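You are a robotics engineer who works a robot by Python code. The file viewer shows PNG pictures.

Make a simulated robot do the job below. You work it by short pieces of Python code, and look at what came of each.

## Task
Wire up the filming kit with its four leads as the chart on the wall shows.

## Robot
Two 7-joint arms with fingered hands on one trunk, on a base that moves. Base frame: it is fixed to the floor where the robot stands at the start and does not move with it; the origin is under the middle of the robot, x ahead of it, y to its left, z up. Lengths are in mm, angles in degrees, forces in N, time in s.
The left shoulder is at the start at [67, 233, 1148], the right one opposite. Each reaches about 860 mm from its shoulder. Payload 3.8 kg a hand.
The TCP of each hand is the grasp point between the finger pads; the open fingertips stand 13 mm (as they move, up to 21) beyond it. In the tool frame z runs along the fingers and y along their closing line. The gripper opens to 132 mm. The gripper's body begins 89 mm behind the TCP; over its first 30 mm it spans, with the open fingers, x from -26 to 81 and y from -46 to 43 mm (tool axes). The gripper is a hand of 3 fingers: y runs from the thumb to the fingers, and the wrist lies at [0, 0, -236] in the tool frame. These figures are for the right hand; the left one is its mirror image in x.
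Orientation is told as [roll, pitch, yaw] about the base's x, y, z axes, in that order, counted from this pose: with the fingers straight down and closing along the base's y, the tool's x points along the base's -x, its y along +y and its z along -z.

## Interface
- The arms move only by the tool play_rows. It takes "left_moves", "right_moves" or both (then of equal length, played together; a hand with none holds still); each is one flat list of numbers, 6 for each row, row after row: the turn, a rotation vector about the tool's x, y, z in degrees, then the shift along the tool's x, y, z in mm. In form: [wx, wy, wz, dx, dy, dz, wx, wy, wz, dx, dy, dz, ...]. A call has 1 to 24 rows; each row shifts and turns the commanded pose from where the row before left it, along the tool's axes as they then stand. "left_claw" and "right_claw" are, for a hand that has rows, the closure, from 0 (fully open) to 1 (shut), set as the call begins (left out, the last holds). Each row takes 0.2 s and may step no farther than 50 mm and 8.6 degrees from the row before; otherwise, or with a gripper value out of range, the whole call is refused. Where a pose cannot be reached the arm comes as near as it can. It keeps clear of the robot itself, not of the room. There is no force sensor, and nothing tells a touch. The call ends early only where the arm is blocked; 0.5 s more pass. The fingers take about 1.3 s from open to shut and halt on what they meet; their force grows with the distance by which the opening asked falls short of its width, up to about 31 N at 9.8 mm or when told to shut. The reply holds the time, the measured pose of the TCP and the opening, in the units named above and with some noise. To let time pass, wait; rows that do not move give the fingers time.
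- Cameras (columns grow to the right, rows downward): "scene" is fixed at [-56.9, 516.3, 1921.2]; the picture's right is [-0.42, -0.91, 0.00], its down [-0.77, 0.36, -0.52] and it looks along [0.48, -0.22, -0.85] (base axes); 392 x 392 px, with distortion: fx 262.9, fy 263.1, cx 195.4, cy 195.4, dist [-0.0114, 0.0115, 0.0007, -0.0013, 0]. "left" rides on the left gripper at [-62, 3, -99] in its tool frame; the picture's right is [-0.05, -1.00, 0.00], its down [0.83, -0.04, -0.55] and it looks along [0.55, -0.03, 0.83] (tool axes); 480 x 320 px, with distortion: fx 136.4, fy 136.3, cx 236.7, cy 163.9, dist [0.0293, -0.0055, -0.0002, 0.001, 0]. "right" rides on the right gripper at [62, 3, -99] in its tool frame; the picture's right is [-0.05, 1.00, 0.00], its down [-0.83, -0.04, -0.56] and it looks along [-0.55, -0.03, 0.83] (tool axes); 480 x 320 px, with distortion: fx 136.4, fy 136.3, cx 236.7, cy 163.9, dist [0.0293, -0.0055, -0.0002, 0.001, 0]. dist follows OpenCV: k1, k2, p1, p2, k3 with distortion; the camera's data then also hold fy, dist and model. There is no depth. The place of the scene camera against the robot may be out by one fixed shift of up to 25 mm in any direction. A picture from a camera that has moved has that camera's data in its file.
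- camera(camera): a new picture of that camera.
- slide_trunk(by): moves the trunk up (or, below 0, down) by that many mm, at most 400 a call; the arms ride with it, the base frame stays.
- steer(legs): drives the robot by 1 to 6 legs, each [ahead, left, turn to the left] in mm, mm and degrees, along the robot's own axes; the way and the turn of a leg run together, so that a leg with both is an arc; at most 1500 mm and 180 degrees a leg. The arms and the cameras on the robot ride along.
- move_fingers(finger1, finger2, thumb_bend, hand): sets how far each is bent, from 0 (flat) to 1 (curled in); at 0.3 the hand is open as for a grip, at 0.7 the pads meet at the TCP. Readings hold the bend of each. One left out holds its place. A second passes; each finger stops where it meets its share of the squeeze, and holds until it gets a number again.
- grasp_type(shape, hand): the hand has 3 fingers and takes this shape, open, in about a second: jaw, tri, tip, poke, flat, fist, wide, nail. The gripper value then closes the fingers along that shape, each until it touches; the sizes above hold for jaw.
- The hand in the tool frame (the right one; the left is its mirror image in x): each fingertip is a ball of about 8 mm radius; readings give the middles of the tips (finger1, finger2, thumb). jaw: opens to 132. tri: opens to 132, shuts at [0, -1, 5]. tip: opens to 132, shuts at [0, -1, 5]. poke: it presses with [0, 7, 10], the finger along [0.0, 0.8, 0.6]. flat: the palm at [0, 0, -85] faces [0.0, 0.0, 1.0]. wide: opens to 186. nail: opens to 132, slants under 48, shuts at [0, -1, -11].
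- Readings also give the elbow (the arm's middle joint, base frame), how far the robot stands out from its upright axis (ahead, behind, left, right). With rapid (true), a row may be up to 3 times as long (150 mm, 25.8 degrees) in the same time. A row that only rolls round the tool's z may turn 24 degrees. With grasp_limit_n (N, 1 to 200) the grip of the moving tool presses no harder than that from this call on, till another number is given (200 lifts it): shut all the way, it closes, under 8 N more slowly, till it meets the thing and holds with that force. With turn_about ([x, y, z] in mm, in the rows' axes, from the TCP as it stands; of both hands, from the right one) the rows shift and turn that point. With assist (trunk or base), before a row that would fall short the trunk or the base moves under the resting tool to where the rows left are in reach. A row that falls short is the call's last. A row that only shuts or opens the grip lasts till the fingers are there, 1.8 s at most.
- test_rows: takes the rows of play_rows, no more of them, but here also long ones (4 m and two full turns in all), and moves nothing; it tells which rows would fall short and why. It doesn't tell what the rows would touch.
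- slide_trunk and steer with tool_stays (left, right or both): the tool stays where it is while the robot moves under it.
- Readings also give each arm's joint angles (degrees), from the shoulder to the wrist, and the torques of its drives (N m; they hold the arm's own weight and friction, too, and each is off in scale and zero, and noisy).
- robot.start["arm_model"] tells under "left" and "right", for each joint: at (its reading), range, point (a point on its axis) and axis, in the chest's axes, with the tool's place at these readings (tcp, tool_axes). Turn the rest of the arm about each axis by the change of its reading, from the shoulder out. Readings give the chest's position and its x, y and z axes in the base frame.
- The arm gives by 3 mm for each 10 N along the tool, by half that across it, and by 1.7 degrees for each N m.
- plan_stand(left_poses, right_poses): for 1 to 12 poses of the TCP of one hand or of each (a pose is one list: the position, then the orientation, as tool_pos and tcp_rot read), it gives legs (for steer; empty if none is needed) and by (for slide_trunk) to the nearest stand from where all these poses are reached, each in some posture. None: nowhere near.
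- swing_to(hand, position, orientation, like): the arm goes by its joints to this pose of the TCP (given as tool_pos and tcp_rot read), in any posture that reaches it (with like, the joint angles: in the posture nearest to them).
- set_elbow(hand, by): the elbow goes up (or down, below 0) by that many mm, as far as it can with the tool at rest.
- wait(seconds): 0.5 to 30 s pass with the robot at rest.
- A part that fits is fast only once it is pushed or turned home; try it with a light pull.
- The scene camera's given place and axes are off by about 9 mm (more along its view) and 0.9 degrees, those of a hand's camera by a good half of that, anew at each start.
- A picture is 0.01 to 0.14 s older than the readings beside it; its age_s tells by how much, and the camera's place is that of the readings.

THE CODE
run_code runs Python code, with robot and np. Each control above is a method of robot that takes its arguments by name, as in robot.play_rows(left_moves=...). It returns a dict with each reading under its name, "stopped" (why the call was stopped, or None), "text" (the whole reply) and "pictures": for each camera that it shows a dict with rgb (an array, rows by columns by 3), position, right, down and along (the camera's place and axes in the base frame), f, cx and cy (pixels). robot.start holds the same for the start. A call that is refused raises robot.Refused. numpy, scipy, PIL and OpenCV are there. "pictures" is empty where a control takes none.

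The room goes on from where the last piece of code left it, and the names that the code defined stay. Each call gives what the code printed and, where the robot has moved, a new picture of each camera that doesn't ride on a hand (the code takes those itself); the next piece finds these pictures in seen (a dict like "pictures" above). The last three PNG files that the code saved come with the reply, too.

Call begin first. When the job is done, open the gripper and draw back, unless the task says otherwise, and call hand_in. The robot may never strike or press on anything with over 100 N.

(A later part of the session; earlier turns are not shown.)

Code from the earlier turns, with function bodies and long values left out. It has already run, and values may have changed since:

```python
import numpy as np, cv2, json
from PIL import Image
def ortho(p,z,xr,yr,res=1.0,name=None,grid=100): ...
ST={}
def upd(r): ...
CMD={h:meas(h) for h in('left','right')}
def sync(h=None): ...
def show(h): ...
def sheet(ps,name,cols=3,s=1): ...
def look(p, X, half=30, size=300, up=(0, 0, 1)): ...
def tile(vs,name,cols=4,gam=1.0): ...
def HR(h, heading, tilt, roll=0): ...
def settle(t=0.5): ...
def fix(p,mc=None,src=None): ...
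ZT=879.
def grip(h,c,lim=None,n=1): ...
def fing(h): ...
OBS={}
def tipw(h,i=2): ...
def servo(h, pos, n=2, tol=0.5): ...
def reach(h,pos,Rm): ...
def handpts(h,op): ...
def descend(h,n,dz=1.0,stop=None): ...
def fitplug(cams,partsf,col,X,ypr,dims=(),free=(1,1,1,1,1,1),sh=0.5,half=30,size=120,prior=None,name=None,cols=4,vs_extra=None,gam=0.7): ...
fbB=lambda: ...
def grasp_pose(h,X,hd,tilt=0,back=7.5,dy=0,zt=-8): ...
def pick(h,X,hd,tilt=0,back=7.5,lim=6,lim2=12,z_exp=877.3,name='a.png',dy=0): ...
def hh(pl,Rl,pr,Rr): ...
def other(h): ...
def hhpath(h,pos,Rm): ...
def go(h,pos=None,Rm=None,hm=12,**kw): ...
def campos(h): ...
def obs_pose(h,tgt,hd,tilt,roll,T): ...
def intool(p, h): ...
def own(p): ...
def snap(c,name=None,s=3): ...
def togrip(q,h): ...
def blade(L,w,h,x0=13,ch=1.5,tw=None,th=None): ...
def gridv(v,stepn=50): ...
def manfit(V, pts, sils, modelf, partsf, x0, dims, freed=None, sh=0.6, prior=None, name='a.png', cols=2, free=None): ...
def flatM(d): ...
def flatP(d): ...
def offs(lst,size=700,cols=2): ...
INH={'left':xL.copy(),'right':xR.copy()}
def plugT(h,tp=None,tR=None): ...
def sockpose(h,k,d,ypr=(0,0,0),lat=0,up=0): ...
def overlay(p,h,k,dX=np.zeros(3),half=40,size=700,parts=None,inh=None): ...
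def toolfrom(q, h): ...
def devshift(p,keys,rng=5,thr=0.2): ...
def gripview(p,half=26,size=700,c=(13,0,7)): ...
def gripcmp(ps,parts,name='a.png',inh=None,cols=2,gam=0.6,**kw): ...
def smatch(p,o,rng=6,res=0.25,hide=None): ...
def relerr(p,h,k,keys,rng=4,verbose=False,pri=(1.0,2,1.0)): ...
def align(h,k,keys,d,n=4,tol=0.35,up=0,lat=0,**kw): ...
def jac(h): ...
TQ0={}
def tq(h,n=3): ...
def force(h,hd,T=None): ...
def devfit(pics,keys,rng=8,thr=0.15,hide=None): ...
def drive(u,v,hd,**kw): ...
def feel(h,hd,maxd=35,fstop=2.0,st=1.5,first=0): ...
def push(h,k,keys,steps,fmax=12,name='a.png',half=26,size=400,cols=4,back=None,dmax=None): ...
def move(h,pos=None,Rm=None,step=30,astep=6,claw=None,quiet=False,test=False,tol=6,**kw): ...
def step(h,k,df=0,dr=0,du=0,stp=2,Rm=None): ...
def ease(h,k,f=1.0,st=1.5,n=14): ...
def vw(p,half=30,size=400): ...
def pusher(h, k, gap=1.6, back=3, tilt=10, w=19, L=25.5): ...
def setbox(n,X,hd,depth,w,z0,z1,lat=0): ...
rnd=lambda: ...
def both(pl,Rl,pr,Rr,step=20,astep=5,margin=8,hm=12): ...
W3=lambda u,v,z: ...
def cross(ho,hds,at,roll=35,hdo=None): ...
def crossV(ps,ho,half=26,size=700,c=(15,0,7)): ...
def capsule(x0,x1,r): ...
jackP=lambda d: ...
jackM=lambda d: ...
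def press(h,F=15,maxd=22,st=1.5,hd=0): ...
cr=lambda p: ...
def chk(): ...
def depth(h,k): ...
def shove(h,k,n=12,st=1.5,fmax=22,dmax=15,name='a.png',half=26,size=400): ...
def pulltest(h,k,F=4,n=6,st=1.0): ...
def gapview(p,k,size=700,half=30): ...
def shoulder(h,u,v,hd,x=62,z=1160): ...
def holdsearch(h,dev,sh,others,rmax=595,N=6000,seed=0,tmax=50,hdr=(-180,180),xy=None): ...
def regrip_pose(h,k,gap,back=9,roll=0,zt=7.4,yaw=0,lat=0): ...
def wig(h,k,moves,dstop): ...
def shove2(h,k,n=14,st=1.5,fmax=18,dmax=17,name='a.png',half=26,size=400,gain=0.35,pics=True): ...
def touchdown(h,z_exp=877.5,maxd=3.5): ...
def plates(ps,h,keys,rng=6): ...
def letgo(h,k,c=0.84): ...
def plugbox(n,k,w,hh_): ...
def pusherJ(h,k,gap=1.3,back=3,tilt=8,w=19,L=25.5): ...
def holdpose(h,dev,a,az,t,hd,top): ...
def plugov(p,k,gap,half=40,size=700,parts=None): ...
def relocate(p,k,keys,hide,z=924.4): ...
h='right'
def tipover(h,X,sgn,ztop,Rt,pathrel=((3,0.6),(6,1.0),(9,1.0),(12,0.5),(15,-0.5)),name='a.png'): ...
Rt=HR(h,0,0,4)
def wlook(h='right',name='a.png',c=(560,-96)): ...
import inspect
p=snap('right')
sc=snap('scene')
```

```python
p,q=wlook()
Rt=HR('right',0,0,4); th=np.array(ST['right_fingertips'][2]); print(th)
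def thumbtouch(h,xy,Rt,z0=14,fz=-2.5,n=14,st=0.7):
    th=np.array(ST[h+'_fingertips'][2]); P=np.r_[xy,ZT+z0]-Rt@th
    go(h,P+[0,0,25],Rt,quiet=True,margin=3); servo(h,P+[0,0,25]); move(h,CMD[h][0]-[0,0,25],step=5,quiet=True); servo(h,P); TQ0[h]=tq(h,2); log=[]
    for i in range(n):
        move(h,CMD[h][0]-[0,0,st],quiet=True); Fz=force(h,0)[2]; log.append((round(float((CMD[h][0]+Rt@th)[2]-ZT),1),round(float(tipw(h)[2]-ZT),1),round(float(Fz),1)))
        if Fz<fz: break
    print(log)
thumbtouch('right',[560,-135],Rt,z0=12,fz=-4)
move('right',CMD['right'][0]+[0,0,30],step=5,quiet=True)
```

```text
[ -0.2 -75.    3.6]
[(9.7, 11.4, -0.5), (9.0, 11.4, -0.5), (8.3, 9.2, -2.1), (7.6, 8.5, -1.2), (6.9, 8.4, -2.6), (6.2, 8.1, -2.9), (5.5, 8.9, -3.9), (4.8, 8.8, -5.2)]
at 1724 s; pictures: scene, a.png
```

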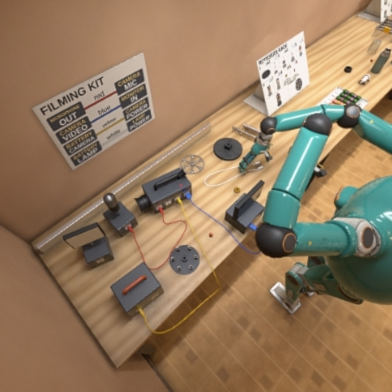

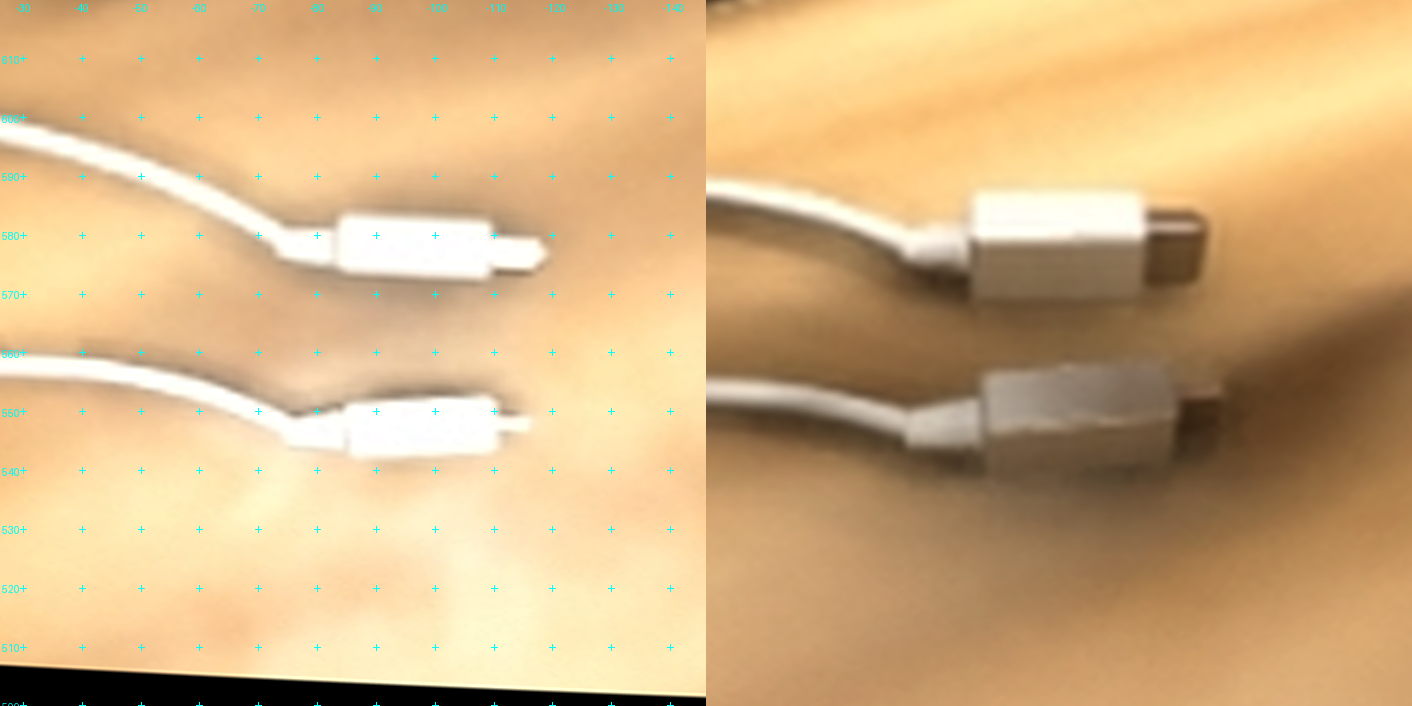

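```python
def rollpath(w,hgt,ths=(0,15,30,45,60,75,90),e0=1.0,e1=-4.0):
    out=[]
    for t in ths:
        s,z=-w-7.8,hgt+e0+(e1-e0)*t/90; c,sn=np.cos(np.radians(t)),np.sin(np.radians(t))
        out.append((w/2+s*c+z*sn,-s*sn+z*c))
    return out
def roll2(h,X,d,w,hgt,Rt,press=1.5,name='a.png',lift=True,**kw):
    th=np.array(ST[h+'_fingertips'][2]); d=np.array(d,float); B=lambda s,z: np.r_[X[:2],ZT+0.7]+s*d+[0,0,z]-Rt@th
    pa=rollpath(w,hgt,**kw); print(np.round(pa,1).tolist())
    P=B(pa[0][0]-3,pa[0][1]); go(h,P+[0,0,25],Rt,quiet=True,margin=3); servo(h,P+[0,0,25]); move(h,CMD[h][0]-[0,0,25],step=5,quiet=True); servo(h,P)
    off=CMD[h][0]-P; TQ0[h]=tq(h,2); Xl=np.r_[X[:2],885]+5*d; vs=[look(fix(snap(h)),Xl,34,400)]; log=[]
    for s,z in pa[1:]:
        move(h,B(s,z)+off,step=2,quiet=True); vs.append(look(fix(snap(h)),Xl,34,400)); log.append(np.round(force(h,0),1).tolist())
    move(h,CMD[h][0]-[0,0,press],step=1,quiet=True); settle(1); vs.append(look(fix(snap(h)),Xl,34,400)); log.append(np.round(force(h,0),1).tolist()); print(log)
    if lift:
        settle(2); move(h,CMD[h][0]+[0,0,20],step=1.5,quiet=True); settle(1); vs.append(look(fix(snap(h)),Xl,34,400))
    tile(vs,name,3,gam=1.2)
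roll2('right',np.array([577.8,-95.5]),[1,0,0],9.5,14.5,Rt,name='b.png')
p,q=wlook()
```

```text
[[-12.6, 15.5], [-8.2, 18.6], [-3.3, 20.6], [1.7, 21.4], [6.6, 21.1], [11.2, 19.6], [15.2, 17.3]]
SHORT
right pos [577.2 -22.4 912.2] rpy [4.3 0.2 0. ] err [-7.34 -2.31  2.58] [ 0.3  0.2 -0. ] open 131.8 j [116.8, -6.1, -97.7, 11.3, 118.6, -83.0, -38.1] elb [373.9, -259.8, 1153.5]
SHORT
right pos [579.4 -23.3 911.5] rpy [4.3 0.1 0. ] err [-9.72 -3.21  3.3 ] [ 0.3  0.1 -0. ] open 131.8 j [116.7, -6.0, -97.6, 11.1, 118.5, -83.0, -38.4] elb [373.9, -259.8, 1153.5]
SHORT
right pos [580.  -25.7 909.8] rpy [4.3 0.1 0. ] err [-13.15  -5.61   3.94] [ 0.3  0.1 -0. ] open 131.8 j [115.7, -6.1, -93.0, 10.6, 113.5, -83.3, -38.6] elb [372.5, -260.0, 1153.2]
SHORT
right pos [579.6 -26.3 907.2] rpy [4.2 0.  0. ] err [-13.55  -6.21   2.84] [0.2 0.  0. ] open 131.8 j [115.9, -5.4, -95.4, 12.3, 115.8, -82.7, -37.9] elb [377.3, -260.9, 1152.4]
[[0.4, 0.1, 0.2], [0.1, 0.4, -0.3], [-0.0, 0.1, -1.1], [0.0, 0.2, -0.4], [-0.1, 0.5, -0.5], [-0.6, 0.3, -0.7], [-0.0, -0.1, -1.8]]
SHORT
right pos [580.2 -26.2 926. ] rpy [4.2 0.  0. ] err [-12.95  -6.11   1.64] [0.2 0.  0. ] open 130.9 j [117.7, -3.0, -92.7, 16.0, 114.0, -83.8, -36.0] elb [385.3, -270.1, 1166.2]
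SHORT
right pos [ 608.5 -103.7  966.2] rpy [0.4 0.1 0. ] err [-13.5  -4.7   1.2] [ 0.4  0.1 -0. ] open 130.9 j [119.6, 15.7, -91.7, 40.3, 111.4, -86.1, -30.2] elb [436.4, -351.3, 1210.5]
Traceback (most recent call last):
  File "code219", line 19, in <module>
    p,q=wlook()
        ~~~~~^^
  File "code212", line 2, in wlook
    go(h,[c[0]+62,c[1]-3,965],HR(h,0,0),quiet=True,margin=5); settle(); p=snap(h)
    ~~^^^^^^^^^^^^^^^^^^^^^^^^^^^^^^^^^^^^^^^^^^^^^^^^^^^^^^
  File "code69", line 17, in go
    return _go(h,pos,Rm,**kw)
  File "code36", line 33, in go
    if not move(h,pos,Rm,**kw): raise RuntimeError('stopped')
                                ^^^^^^^^^^^^^^^^^^^^^^^^^^^^^
RuntimeError: stopped
at 1744 s; pictures: scene, b.png
```

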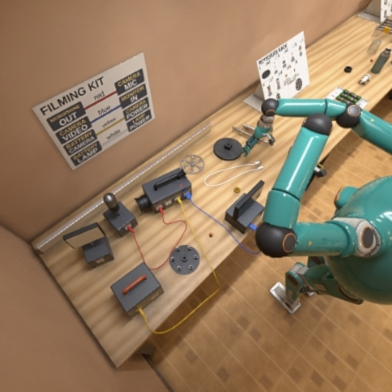

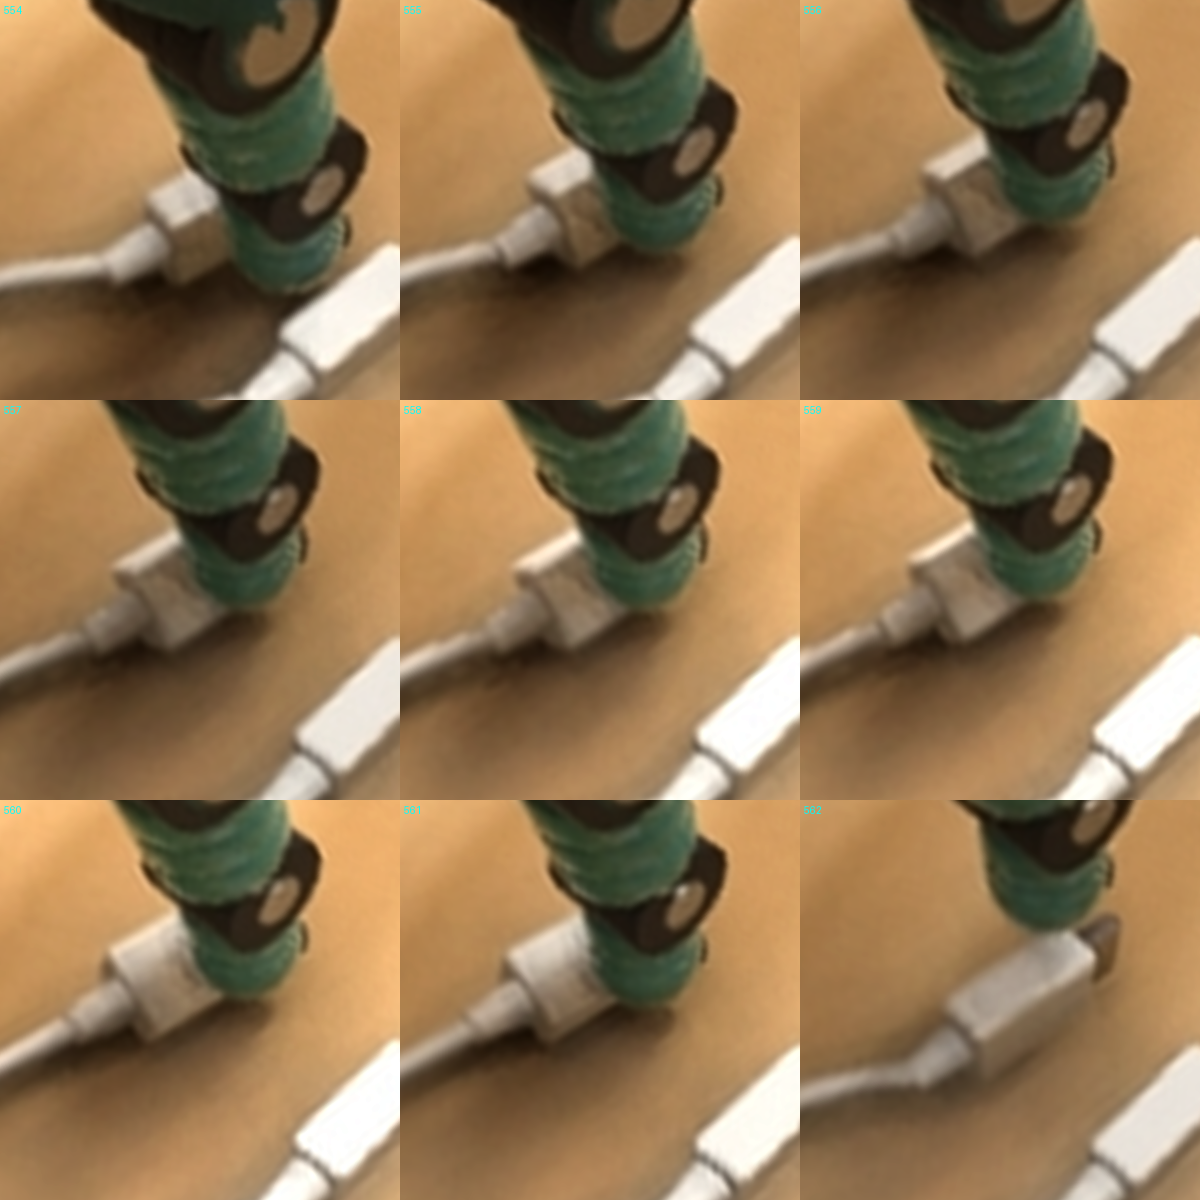

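```python
sync(); move('right',CMD['right'][0]+[-60,-30,40],quiet=True)
drive(30,-281.5,15); print(chk())
p,q=wlook(); show('right'); print(chk())
```

```text
drive None [ 120.8 -253.1   14.8] uv [  26.95 -279.15] arms (181, 'screen') (189, 'sign')
{'left': (181, 'screen'), 'right': (189, 'sign')}
right pos [570.1 -97.2 939. ] rpy [  0.2 -24.8   0.2] err [ 0.1 -1.2 -1. ] [0.18 0.2  0.28] open 130.9 j [129.0, 29.3, -101.9, 103.5, 84.6, -71.3, 26.9] elb [520.8, -363.0, 1283.6]
{'left': (183, 'screen'), 'right': (122, 'screen')}
at 1750 s; pictures: scene, a.png
```

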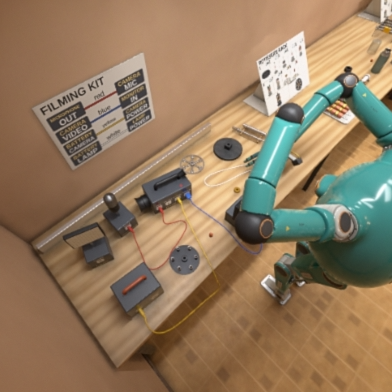

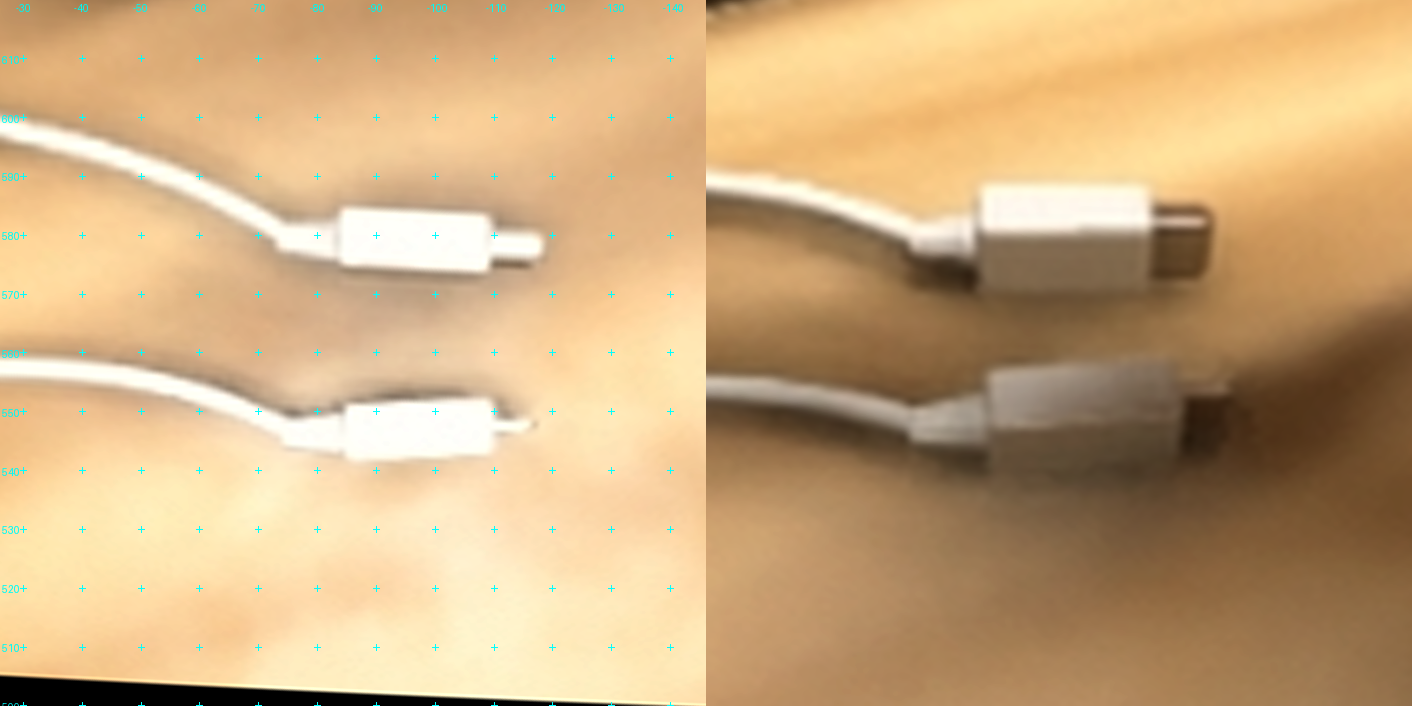

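```python
roll2('right',np.array([579.0,-96]),[1,0,0],9.5,14.5,Rt,name='b.png',press=2.5)
p,q=wlook()
```

```text
[[-12.6, 15.5], [-8.2, 18.6], [-3.3, 20.6], [1.7, 21.4], [6.6, 21.1], [11.2, 19.6], [15.2, 17.3]]
[[0.4, -0.4, 0.1], [-0.1, 0.1, 0.6], [0.4, 0.1, -0.4], [0.3, 0.1, -0.1], [0.2, 0.0, 0.0], [1.2, -0.0, -1.8], [0.9, -0.4, -3.6]]
at 1774 s; pictures: scene, b.png, a.png
```

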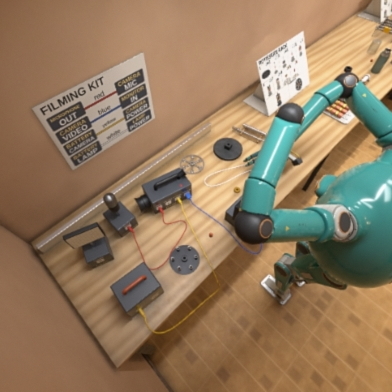

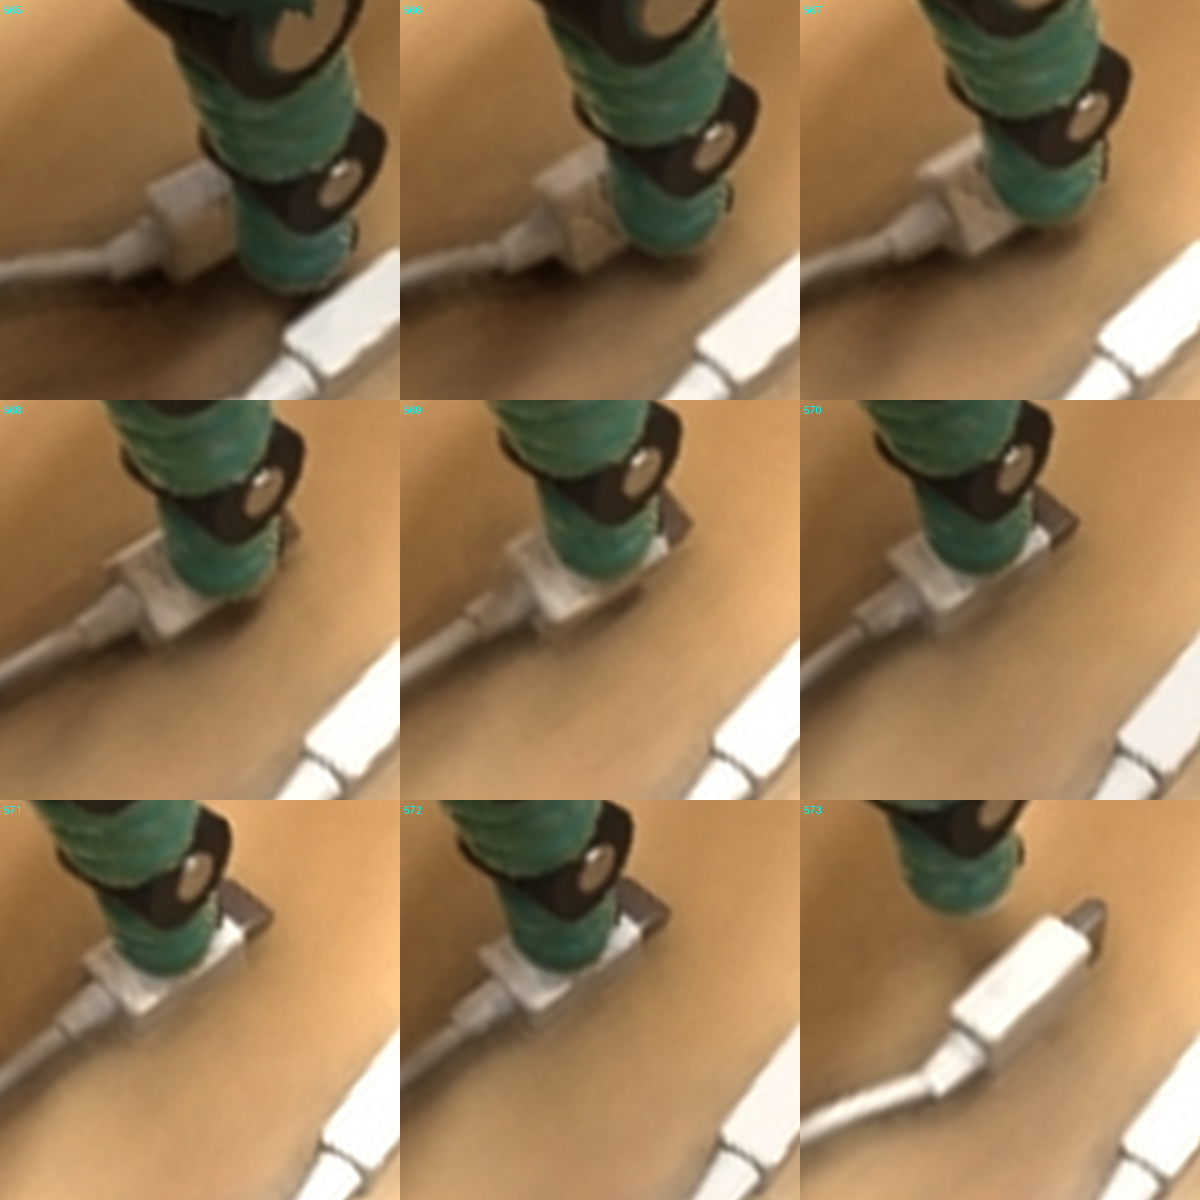

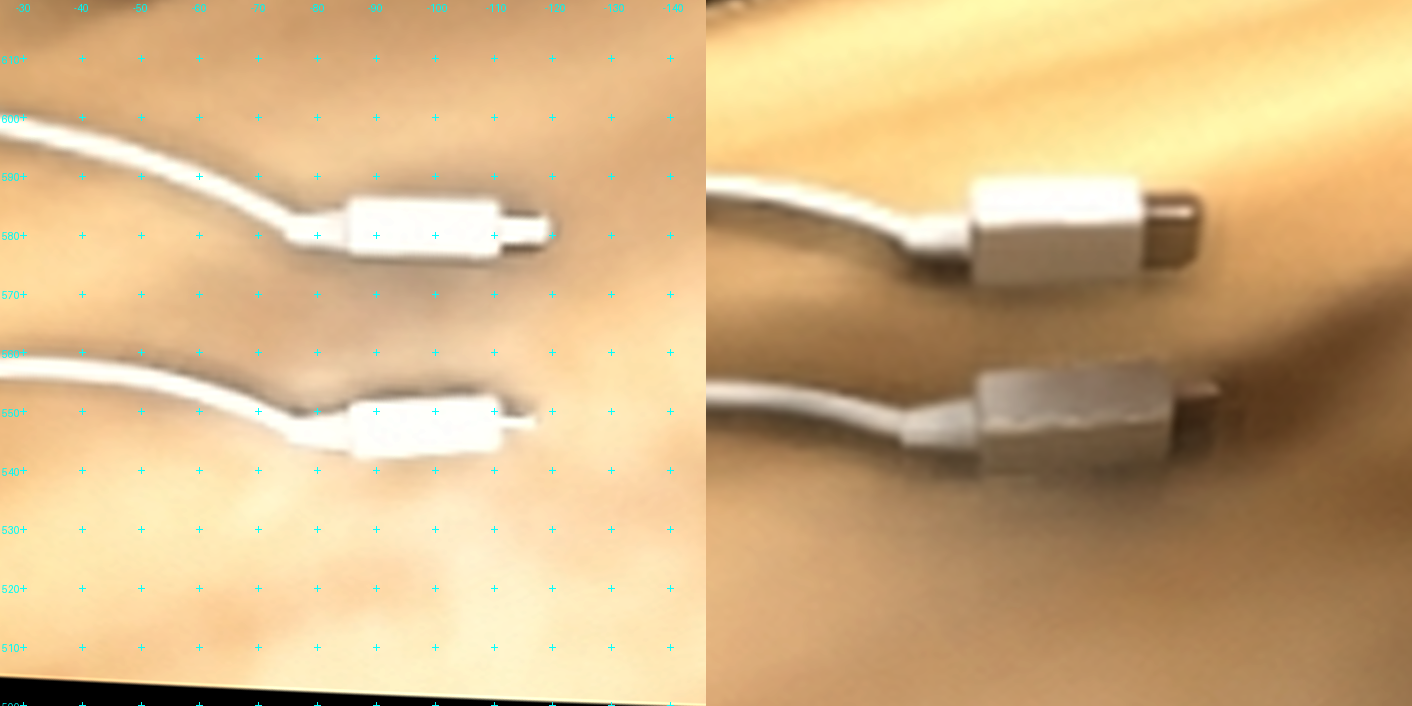

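```python
roll2('right',np.array([547.5,-97]),[1,0,0],9.5,12.5,Rt,name='b.png',press=2.0,e1=-3.5)
p,q=wlook()
```

```text
[[-12.6, 13.5], [-8.7, 16.8], [-4.2, 19.0], [0.5, 20.2], [5.2, 20.2], [9.7, 19.2], [13.8, 17.3]]
[[0.3, 0.0, -0.1], [-0.1, 0.3, 0.8], [-0.1, 0.3, 0.8], [0.5, -0.4, -0.3], [-0.1, 0.4, 0.3], [0.2, 0.2, -2.6], [0.4, -1.2, -6.4]]
at 1796 s; pictures: scene, b.png, a.png
```

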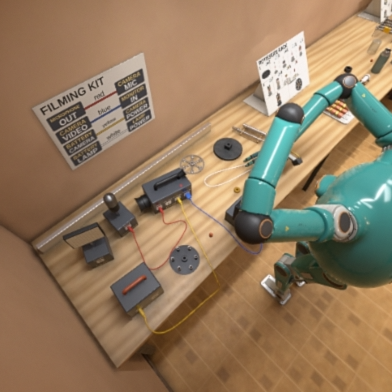

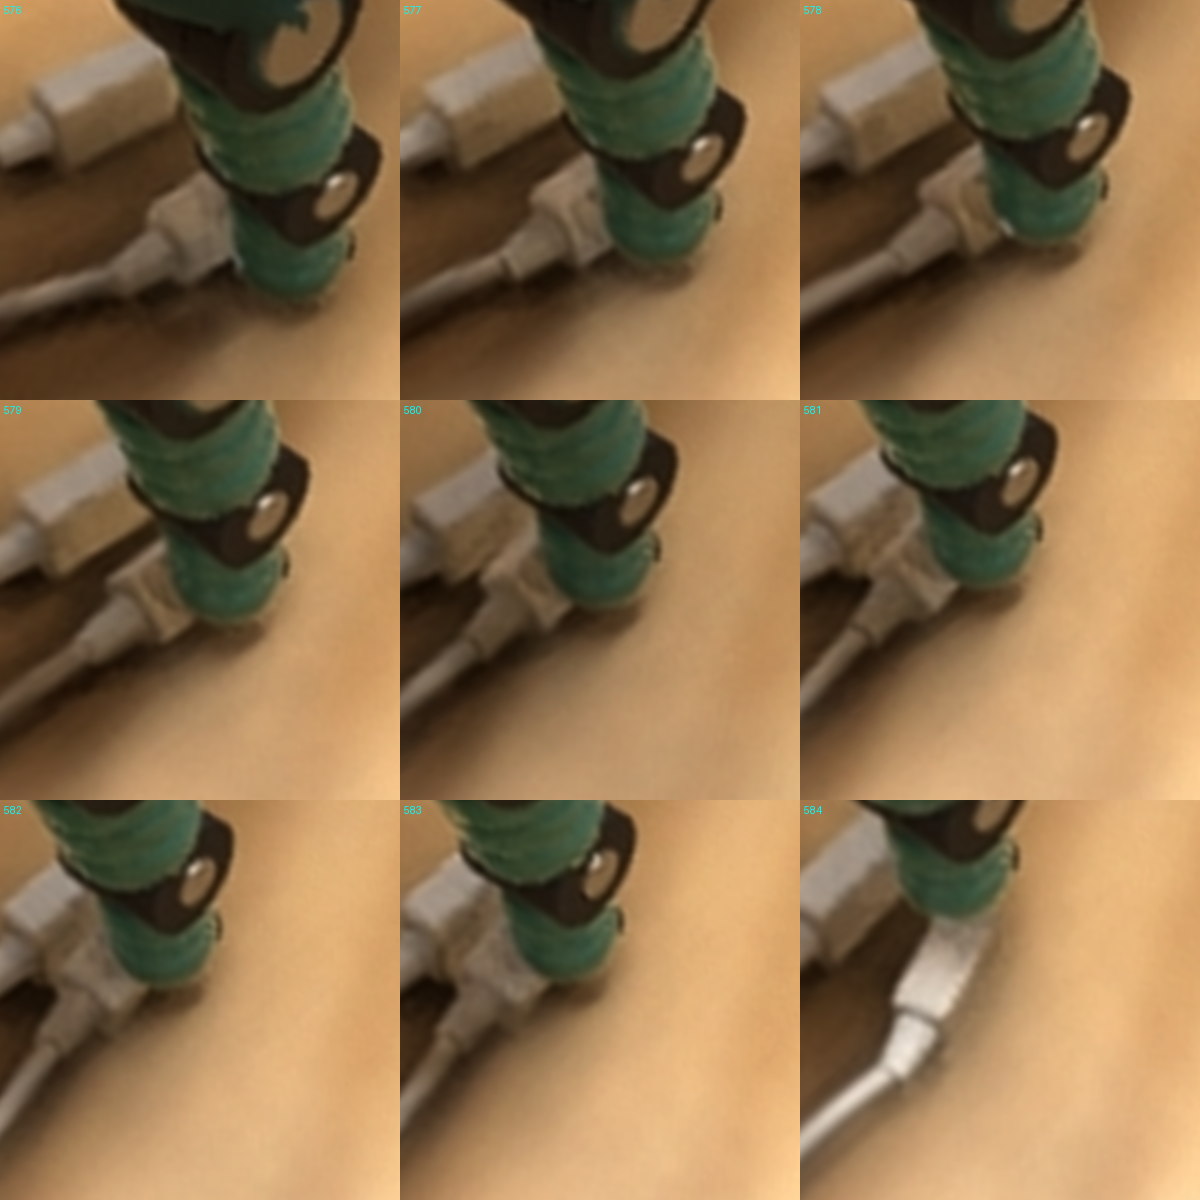

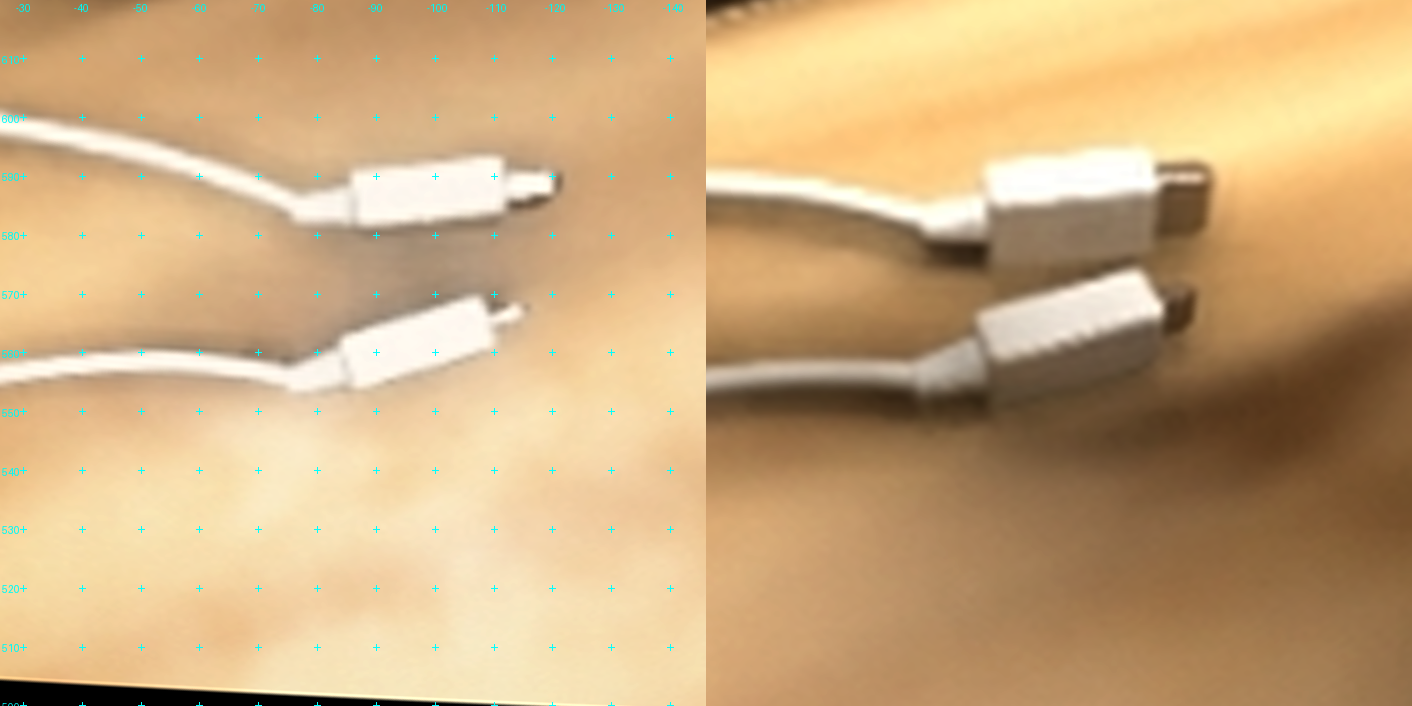

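```python
upd(robot.grasp_type(shape='nail',hand='left'))
for c in (0.0,0.5,0.7,0.79,0.83,0.87,0.9,0.93,1.0):
    grip('left',c); settle(1); fing('left')
p=snap('left'); Image.fromarray(np.asarray(p['rgb']).astype(np.uint8)).resize((1440,960),Image.LANCZOS).save('a.png')
print(handpts('left',10))
print(INH)
```

```text
left nail open 131.6 bend [0.3, 0.3, 0.3] tips [[-11.9, 74.3, 5.2], [11.7, 73.2, 5.0], [0.0, -75.0, 3.9]]
left nail open 66.1 bend [0.51, 0.51, 0.44] tips [[-11.6, 40.9, 1.4], [11.9, 40.9, 0.9], [0.1, -42.1, -0.9]]
left nail open 39.5 bend [0.62, 0.62, 0.46] tips [[-11.8, 28.3, -10.8], [11.8, 27.5, -11.2], [0.1, -29.5, -11.9]]
left nail open 26.4 bend [0.67, 0.67, 0.51] tips [[-12.3, 21.8, -10.0], [11.8, 22.1, -10.6], [0.2, -23.0, -12.0]]
left nail open 20.9 bend [0.69, 0.69, 0.52] tips [[-12.6, 18.8, -10.1], [11.5, 19.3, -10.7], [-0.3, -20.1, -11.8]]
left nail open 16.3 bend [0.71, 0.71, 0.54] tips [[-11.8, 15.5, -11.3], [11.7, 16.8, -11.0], [-0.2, -16.8, -11.7]]
left nail open 13.1 bend [0.71, 0.71, 0.56] tips [[-12.6, 15.4, -11.4], [12.0, 14.9, -11.0], [0.4, -16.5, -12.0]]
left nail open 8.4 bend [0.72, 0.72, 0.58] tips [[-12.3, 11.8, -10.2], [12.6, 12.5, -11.3], [0.1, -13.2, -12.2]]
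left nail open 0.0 bend [0.77, 0.77, 0.88] tips [[-12.3, 1.4, -12.5], [11.7, 2.0, -12.3], [-0.2, -4.4, -12.9]]
[[  12.     30.    -90.     11.  ]
 [  12.     35.27  -79.25   11.  ]
 [  12.     40.55  -68.5    11.  ]
 [  12.     45.83  -57.75   11.  ]
 [  12.     51.1   -47.     11.  ]
 [  12.     51.1   -47.      9.5 ]
 [  12.     45.73  -36.      9.5 ]
 [  12.     40.37  -25.      9.5 ]
 [  12.     35.    -14.      9.5 ]
 [  12.     35.    -14.      8.  ]
 [  12.     24.    -12.5     8.  ]
 [  12.     13.    -11.      8.  ]
 [ -12.     30.    -90.     11.  ]
 [ -12.     35.27  -79.25   11.  ]
 [ -12.     40.55  -68.5    11.  ]
 [ -12.     45.83  -57.75   11.  ]
 [ -12.     51.1   -47.     11.  ]
 [ -12.     51.1   -47.      9.5 ]
 [ -12.     45.73  -36.      9.5 ]
 [ -12.     40.37  -25.      9.5 ]
 [ -12.     35.    -14.      9.5 ]
 [ -12.     35.    -14.      8.  ]
 [ -12.     24.    -12.5     8.  ]
 [ -12.     13.    -11.      8.  ]
 [   0.    -30.    -90.     11.  ]
 [   0.    -35.27  -79.25   11.  ]
 [   0.    -40.55  -68.5    11.  ]
 [   0.    -45.83  -57.75   11.  ]
 [   0.    -51.1   -47.     11.  ]
 [   0.    -51.1   -47.      9.5 ]
 [   0.    -45.73  -36.      9.5 ]
 [   0.    -40.37  -25.      9.5 ]
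 [   0.    -35.    -14.      9.5 ]
 [   0.    -35.    -14.      8.  ]
 [   0.    -24.    -12.5     8.  ]
 [   0.    -13.    -11.      8.  ]
 [   0.    -18.   -108.     28.  ]
 [   0.    -18.   -130.     28.  ]
 [   0.      0.   -108.     28.  ]
 [   0.      0.   -130.     28.  ]
 [   0.     18.   -108.     28.  ]
 [   0.     18.   -130.     28.  ]
 [   0.      0.   -150.     33.  ]
 [   0.      0.   -165.     33.  ]
 [   0.      0.   -180.     33.  ]
 [   0.      0.   -195.     33.  ]
 [   0.      0.   -225.     48.  ]
 [   0.      0.   -236.     48.  ]
 [ -68.     -8.   -106.     19.  ]
 [ -68.     -8.   -127.     19.  ]
 [ -68.     14.   -106.     19.  ]
 [ -68.     14.   -127.     19.  ]
 [ -30.      0.   -135.     15.  ]
 [ -45.      0.   -130.     15.  ]
 [ -60.      0.   -125.     15.  ]]
{'left': array([ 9.97,  1.3 ,  7.8 ,  3.05, -2.  ,  0.  ]), 'right': array([ 7.28, -2.38,  7.85, -3.1 , -4.59,  0.  ])}
at 1816 s; pictures: scene, a.png
```

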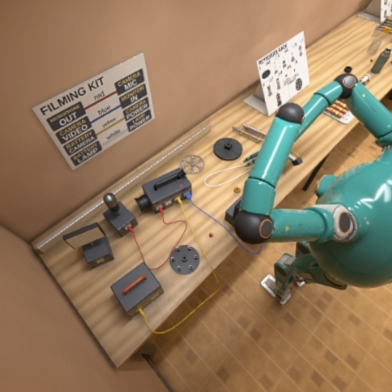

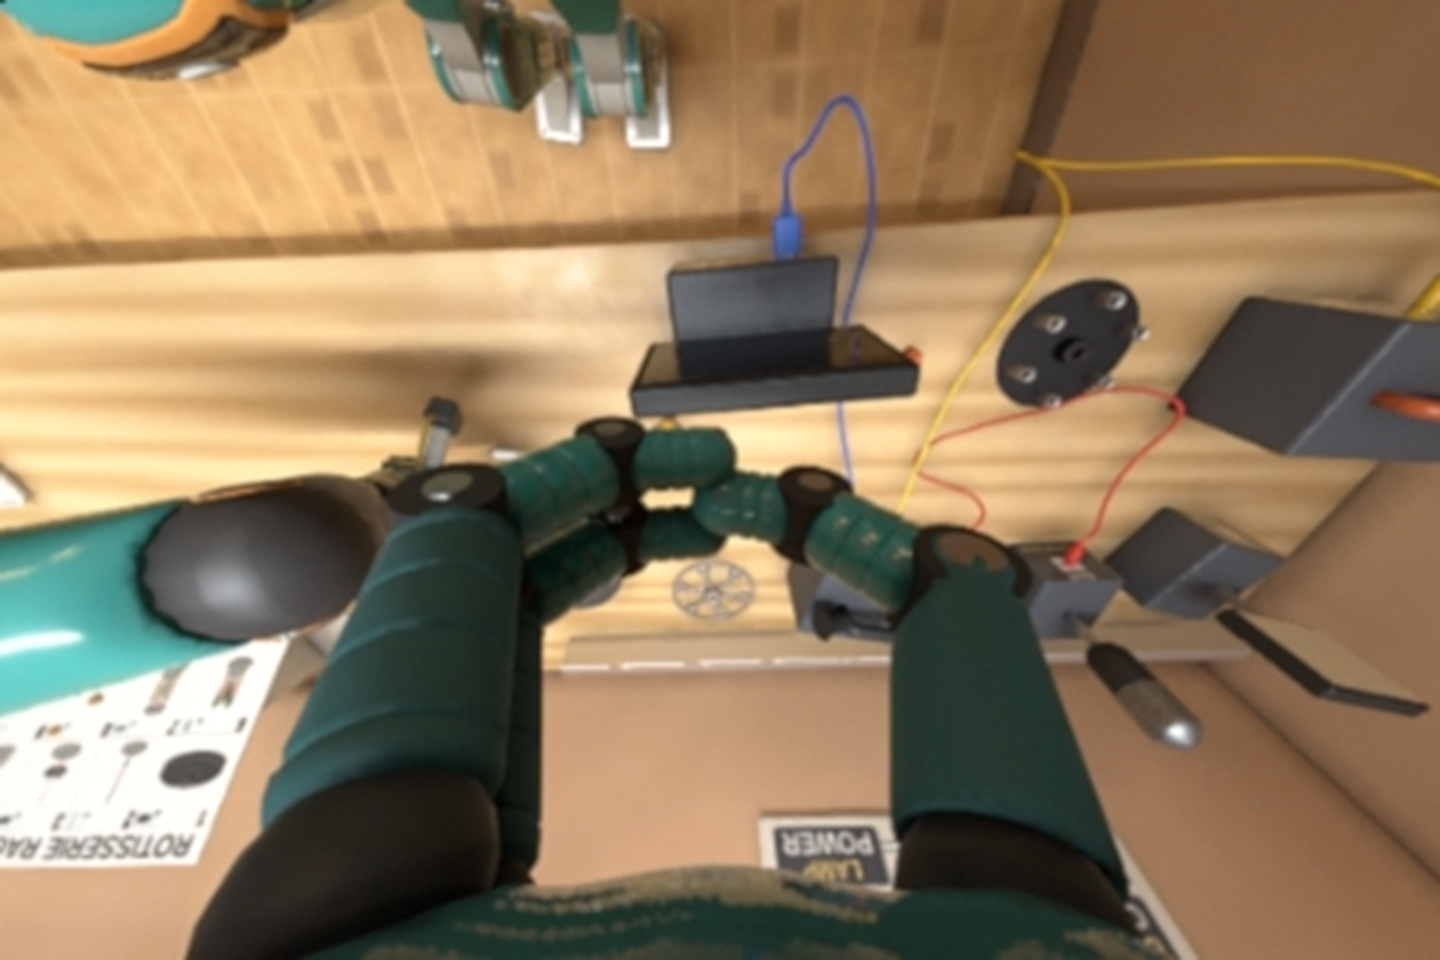

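```python
def thumbpath(h,pts,Rt,z=10.0,step=3):
    th=np.array(ST[h+'_fingertips'][2]); B=lambda xy: np.r_[xy,ZT+z]-Rt@th
    P=B(pts[0]); go(h,P+[0,0,25],Rt,quiet=True,margin=3); servo(h,P+[0,0,25]); move(h,CMD[h][0]-[0,0,25],step=4,quiet=True); servo(h,P); off=CMD[h][0]-P
    for q in pts[1:]: move(h,B(q)+off,step=step,quiet=True)
    move(h,CMD[h][0]+[0,0,25],step=6,quiet=True)
thumbpath('right',[(573,-86),(570,-95),(545,-92),(530,-90),(534,-90),(570,-95),(600,-93),(597,-93)],Rt)
def wlook2(h='right',name='a.png',c=(560,-96),r=70):
    go(h,[c[0]+62,c[1]-3,985],HR(h,0,0),quiet=True,margin=5); settle(); p=snap(h)
    ortho(fix(p),887,(c[0]-r,c[0]+r),(c[1]-50,c[1]+110),res=0.16,grid=10,name=name); return p
p=wlook2()
```

```text
at 1838 s; pictures: scene, a.png
```

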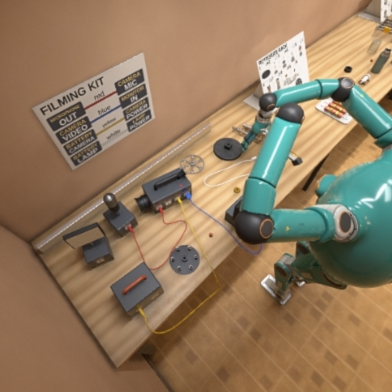

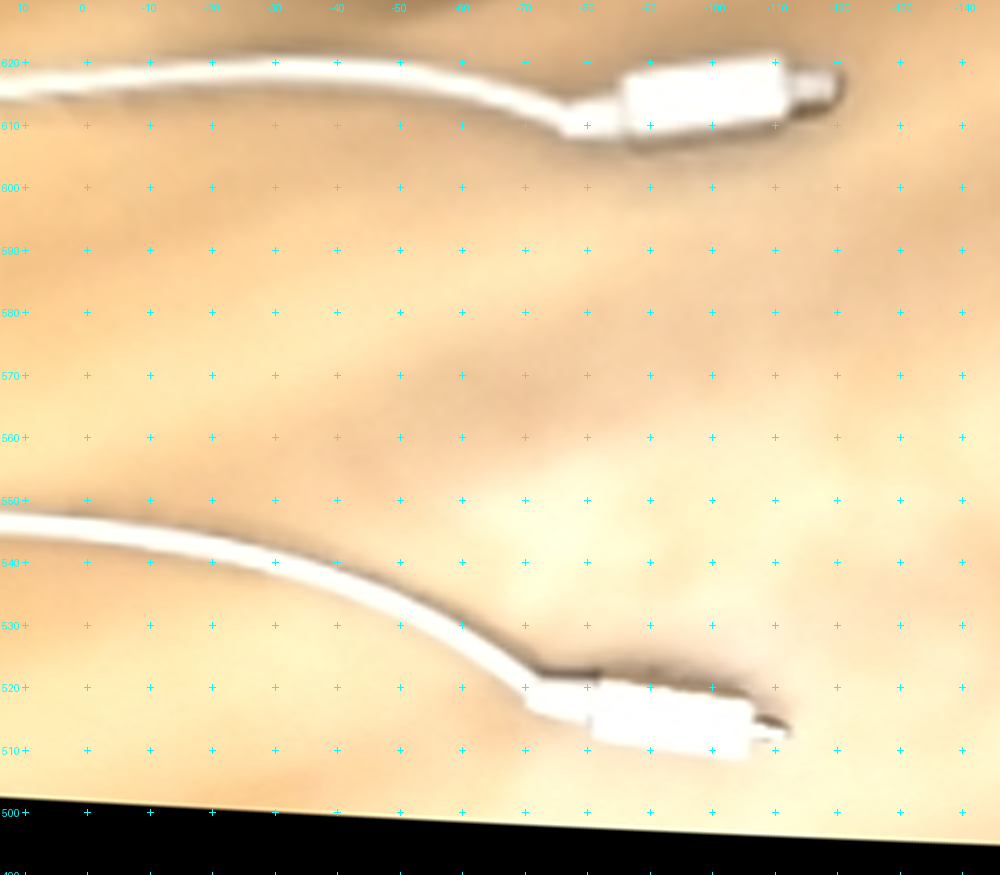

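```python
go('right',[520,-190,1010],HR('right',0,0),quiet=True)
vs=[]
for a in [(0.3,1,1),(0.4,1,1),(0.45,1,0.9)]:
    upd(robot.move_fingers(finger1=a[0],finger2=a[1],thumb_bend=a[2],hand='right')); settle(1); fing('right'); vs.append(snap('right'))
upd(robot.grasp_type(shape='poke',hand='right')); settle(1); fing('right'); vs.append(snap('right'))
sheet(vs,'a.png',2,1.5)
```

```text
right fingers open 47.6 bend [0.3, 0.78, 0.94] tips [[12.3, 74.4, 6.6], [-11.7, -4.9, -7.4], [0.3, 18.7, -22.5]]
right fingers open 35.1 bend [0.4, 0.8, 0.95] tips [[11.1, 58.3, 5.7], [-11.4, -3.8, -11.3], [0.2, 20.8, -25.3]]
right fingers open 29.0 bend [0.45, 0.81, 0.89] tips [[12.2, 50.0, 4.9], [-11.3, -6.5, -13.1], [0.3, 19.7, -24.6]]
right poke open 0.2 bend [0.74, 0.81, 1.0] tips [[12.2, 12.9, -19.8], [-12.3, 3.6, -25.1], [0.2, 31.8, -15.9]]
at 1853 s; pictures: scene, a.png
```

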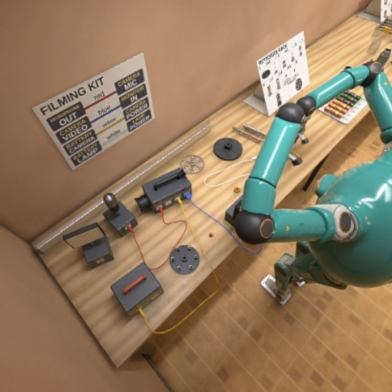

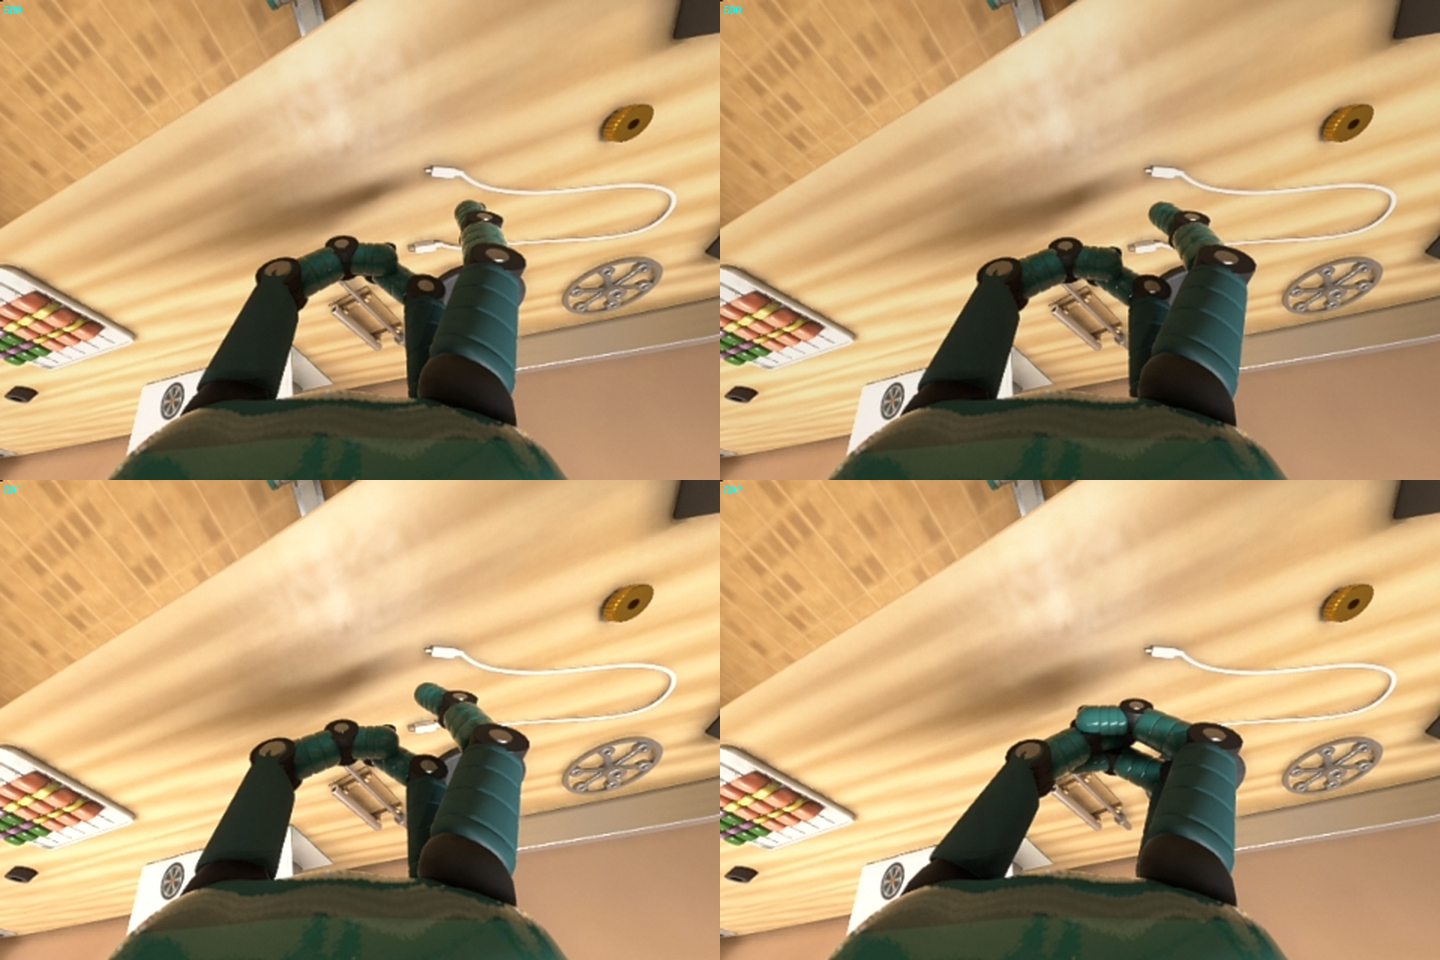

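```python
upd(robot.grasp_type(shape='jaw',hand='right')); settle(1); fing('right')
upd(robot.move_fingers(finger1=0.25,finger2=0.72,thumb_bend=0.75,hand='right')); settle(1); fing('right')
go('right',[520,-260,1010],HR('right',0,0),quiet=True)
grip('left',0.7)
print(reach('left',[520,-70,1150],HR('left',-97,0)))
go('left',[520,-70,1200],HR('left',-50,0)); print(chk())
go('left',[520,-70,1100],HR('left',-97,0)); print(chk())
go('left',[520,-70,1020],HR('left',-97,0)); print(chk())
print(handpts('right',132)[:36])
```

```text
right jaw open 131.0 bend [0.3, 0.3, 0.31] tips [[12.1, 74.9, 5.1], [-11.5, 74.3, 5.3], [-0.3, -75.3, 4.4]]
right fingers open 67.2 bend [0.25, 0.71, 0.74] tips [[12.5, 78.6, 3.6], [-11.3, 6.2, 4.6], [-0.2, -2.3, 1.3]]
(True, 'every row is in reach\nleft fingertips at the last pose, as now bent (base frame): [[493.0, -54.0, 1161.0], [490.0, -78.0, 1160.0], [548.0, -73.0, 1162.0]]')
left pos [ 518.1  -69.1 1199.4] rpy [  0.3  -0.1 130.2] err [-1.9  0.9 -0.6] [-0.12  0.29  0.2 ] open 39.1 j [136.0, 52.7, -76.5, 87.4, 122.9, -104.8, -85.3] elb [333.8, 145.7, 1344.2]
{'left': (150, 'screen'), 'right': (219, 'sign')}
left pos [ 520.3  -68.6 1100. ] rpy [-0.1 -0.1 83.1] err [0.3 1.4 0. ] [ 0.09 -0.11  0.1 ] open 39.1 j [123.3, 54.0, -73.4, 100.7, 113.8, -97.0, -125.9] elb [353.2, 175.2, 1286.8]
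{'left': (113, 'screen'), 'right': (220, 'sign')}
left pos [ 521.1  -69.3 1019.7] rpy [-0.2  0.1 83.2] err [ 1.1  0.7 -0.3] [-0.12 -0.19  0.2 ] open 39.1 j [115.9, 53.5, -77.1, 106.8, 106.4, -89.2, -123.2] elb [363.4, 183.8, 1254.8]
{'left': (91, 'screen'), 'right': (221, 'sign')}
[[ 12.    30.   -90.    11.  ]
 [ 12.    40.5  -77.75  11.  ]
 [ 12.    51.   -65.5   11.  ]
 [ 12.    61.5  -53.25  11.  ]
 [ 12.    72.   -41.    11.  ]
 [ 12.    72.   -41.     9.5 ]
 [ 12.    72.67 -30.67   9.5 ]
 [ 12.    73.33 -20.33   9.5 ]
 [ 12.    74.   -10.     9.5 ]
 [ 12.    74.   -10.     8.  ]
 [ 12.    74.    -2.5    8.  ]
 [ 12.    74.     5.     8.  ]
 [-12.    30.   -90.    11.  ]
 [-12.    40.5  -77.75  11.  ]
 [-12.    51.   -65.5   11.  ]
 [-12.    61.5  -53.25  11.  ]
 [-12.    72.   -41.    11.  ]
 [-12.    72.   -41.     9.5 ]
 [-12.    72.67 -30.67   9.5 ]
 [-12.    73.33 -20.33   9.5 ]
 [-12.    74.   -10.     9.5 ]
 [-12.    74.   -10.     8.  ]
 [-12.    74.    -2.5    8.  ]
 [-12.    74.     5.     8.  ]
 [  0.   -30.   -90.    11.  ]
 [  0.   -40.5  -77.75  11.  ]
 [  0.   -51.   -65.5   11.  ]
 [  0.   -61.5  -53.25  11.  ]
 [  0.   -72.   -41.    11.  ]
 [  0.   -72.   -41.     9.5 ]
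 [  0.   -72.67 -30.67   9.5 ]
 [  0.   -73.33 -20.33   9.5 ]
 [  0.   -74.   -10.     9.5 ]
 [  0.   -74.   -10.     8.  ]
 [  0.   -74.    -2.5    8.  ]
 [  0.   -74.     5.     8.  ]]
at 1868 s; pictures: scene
```

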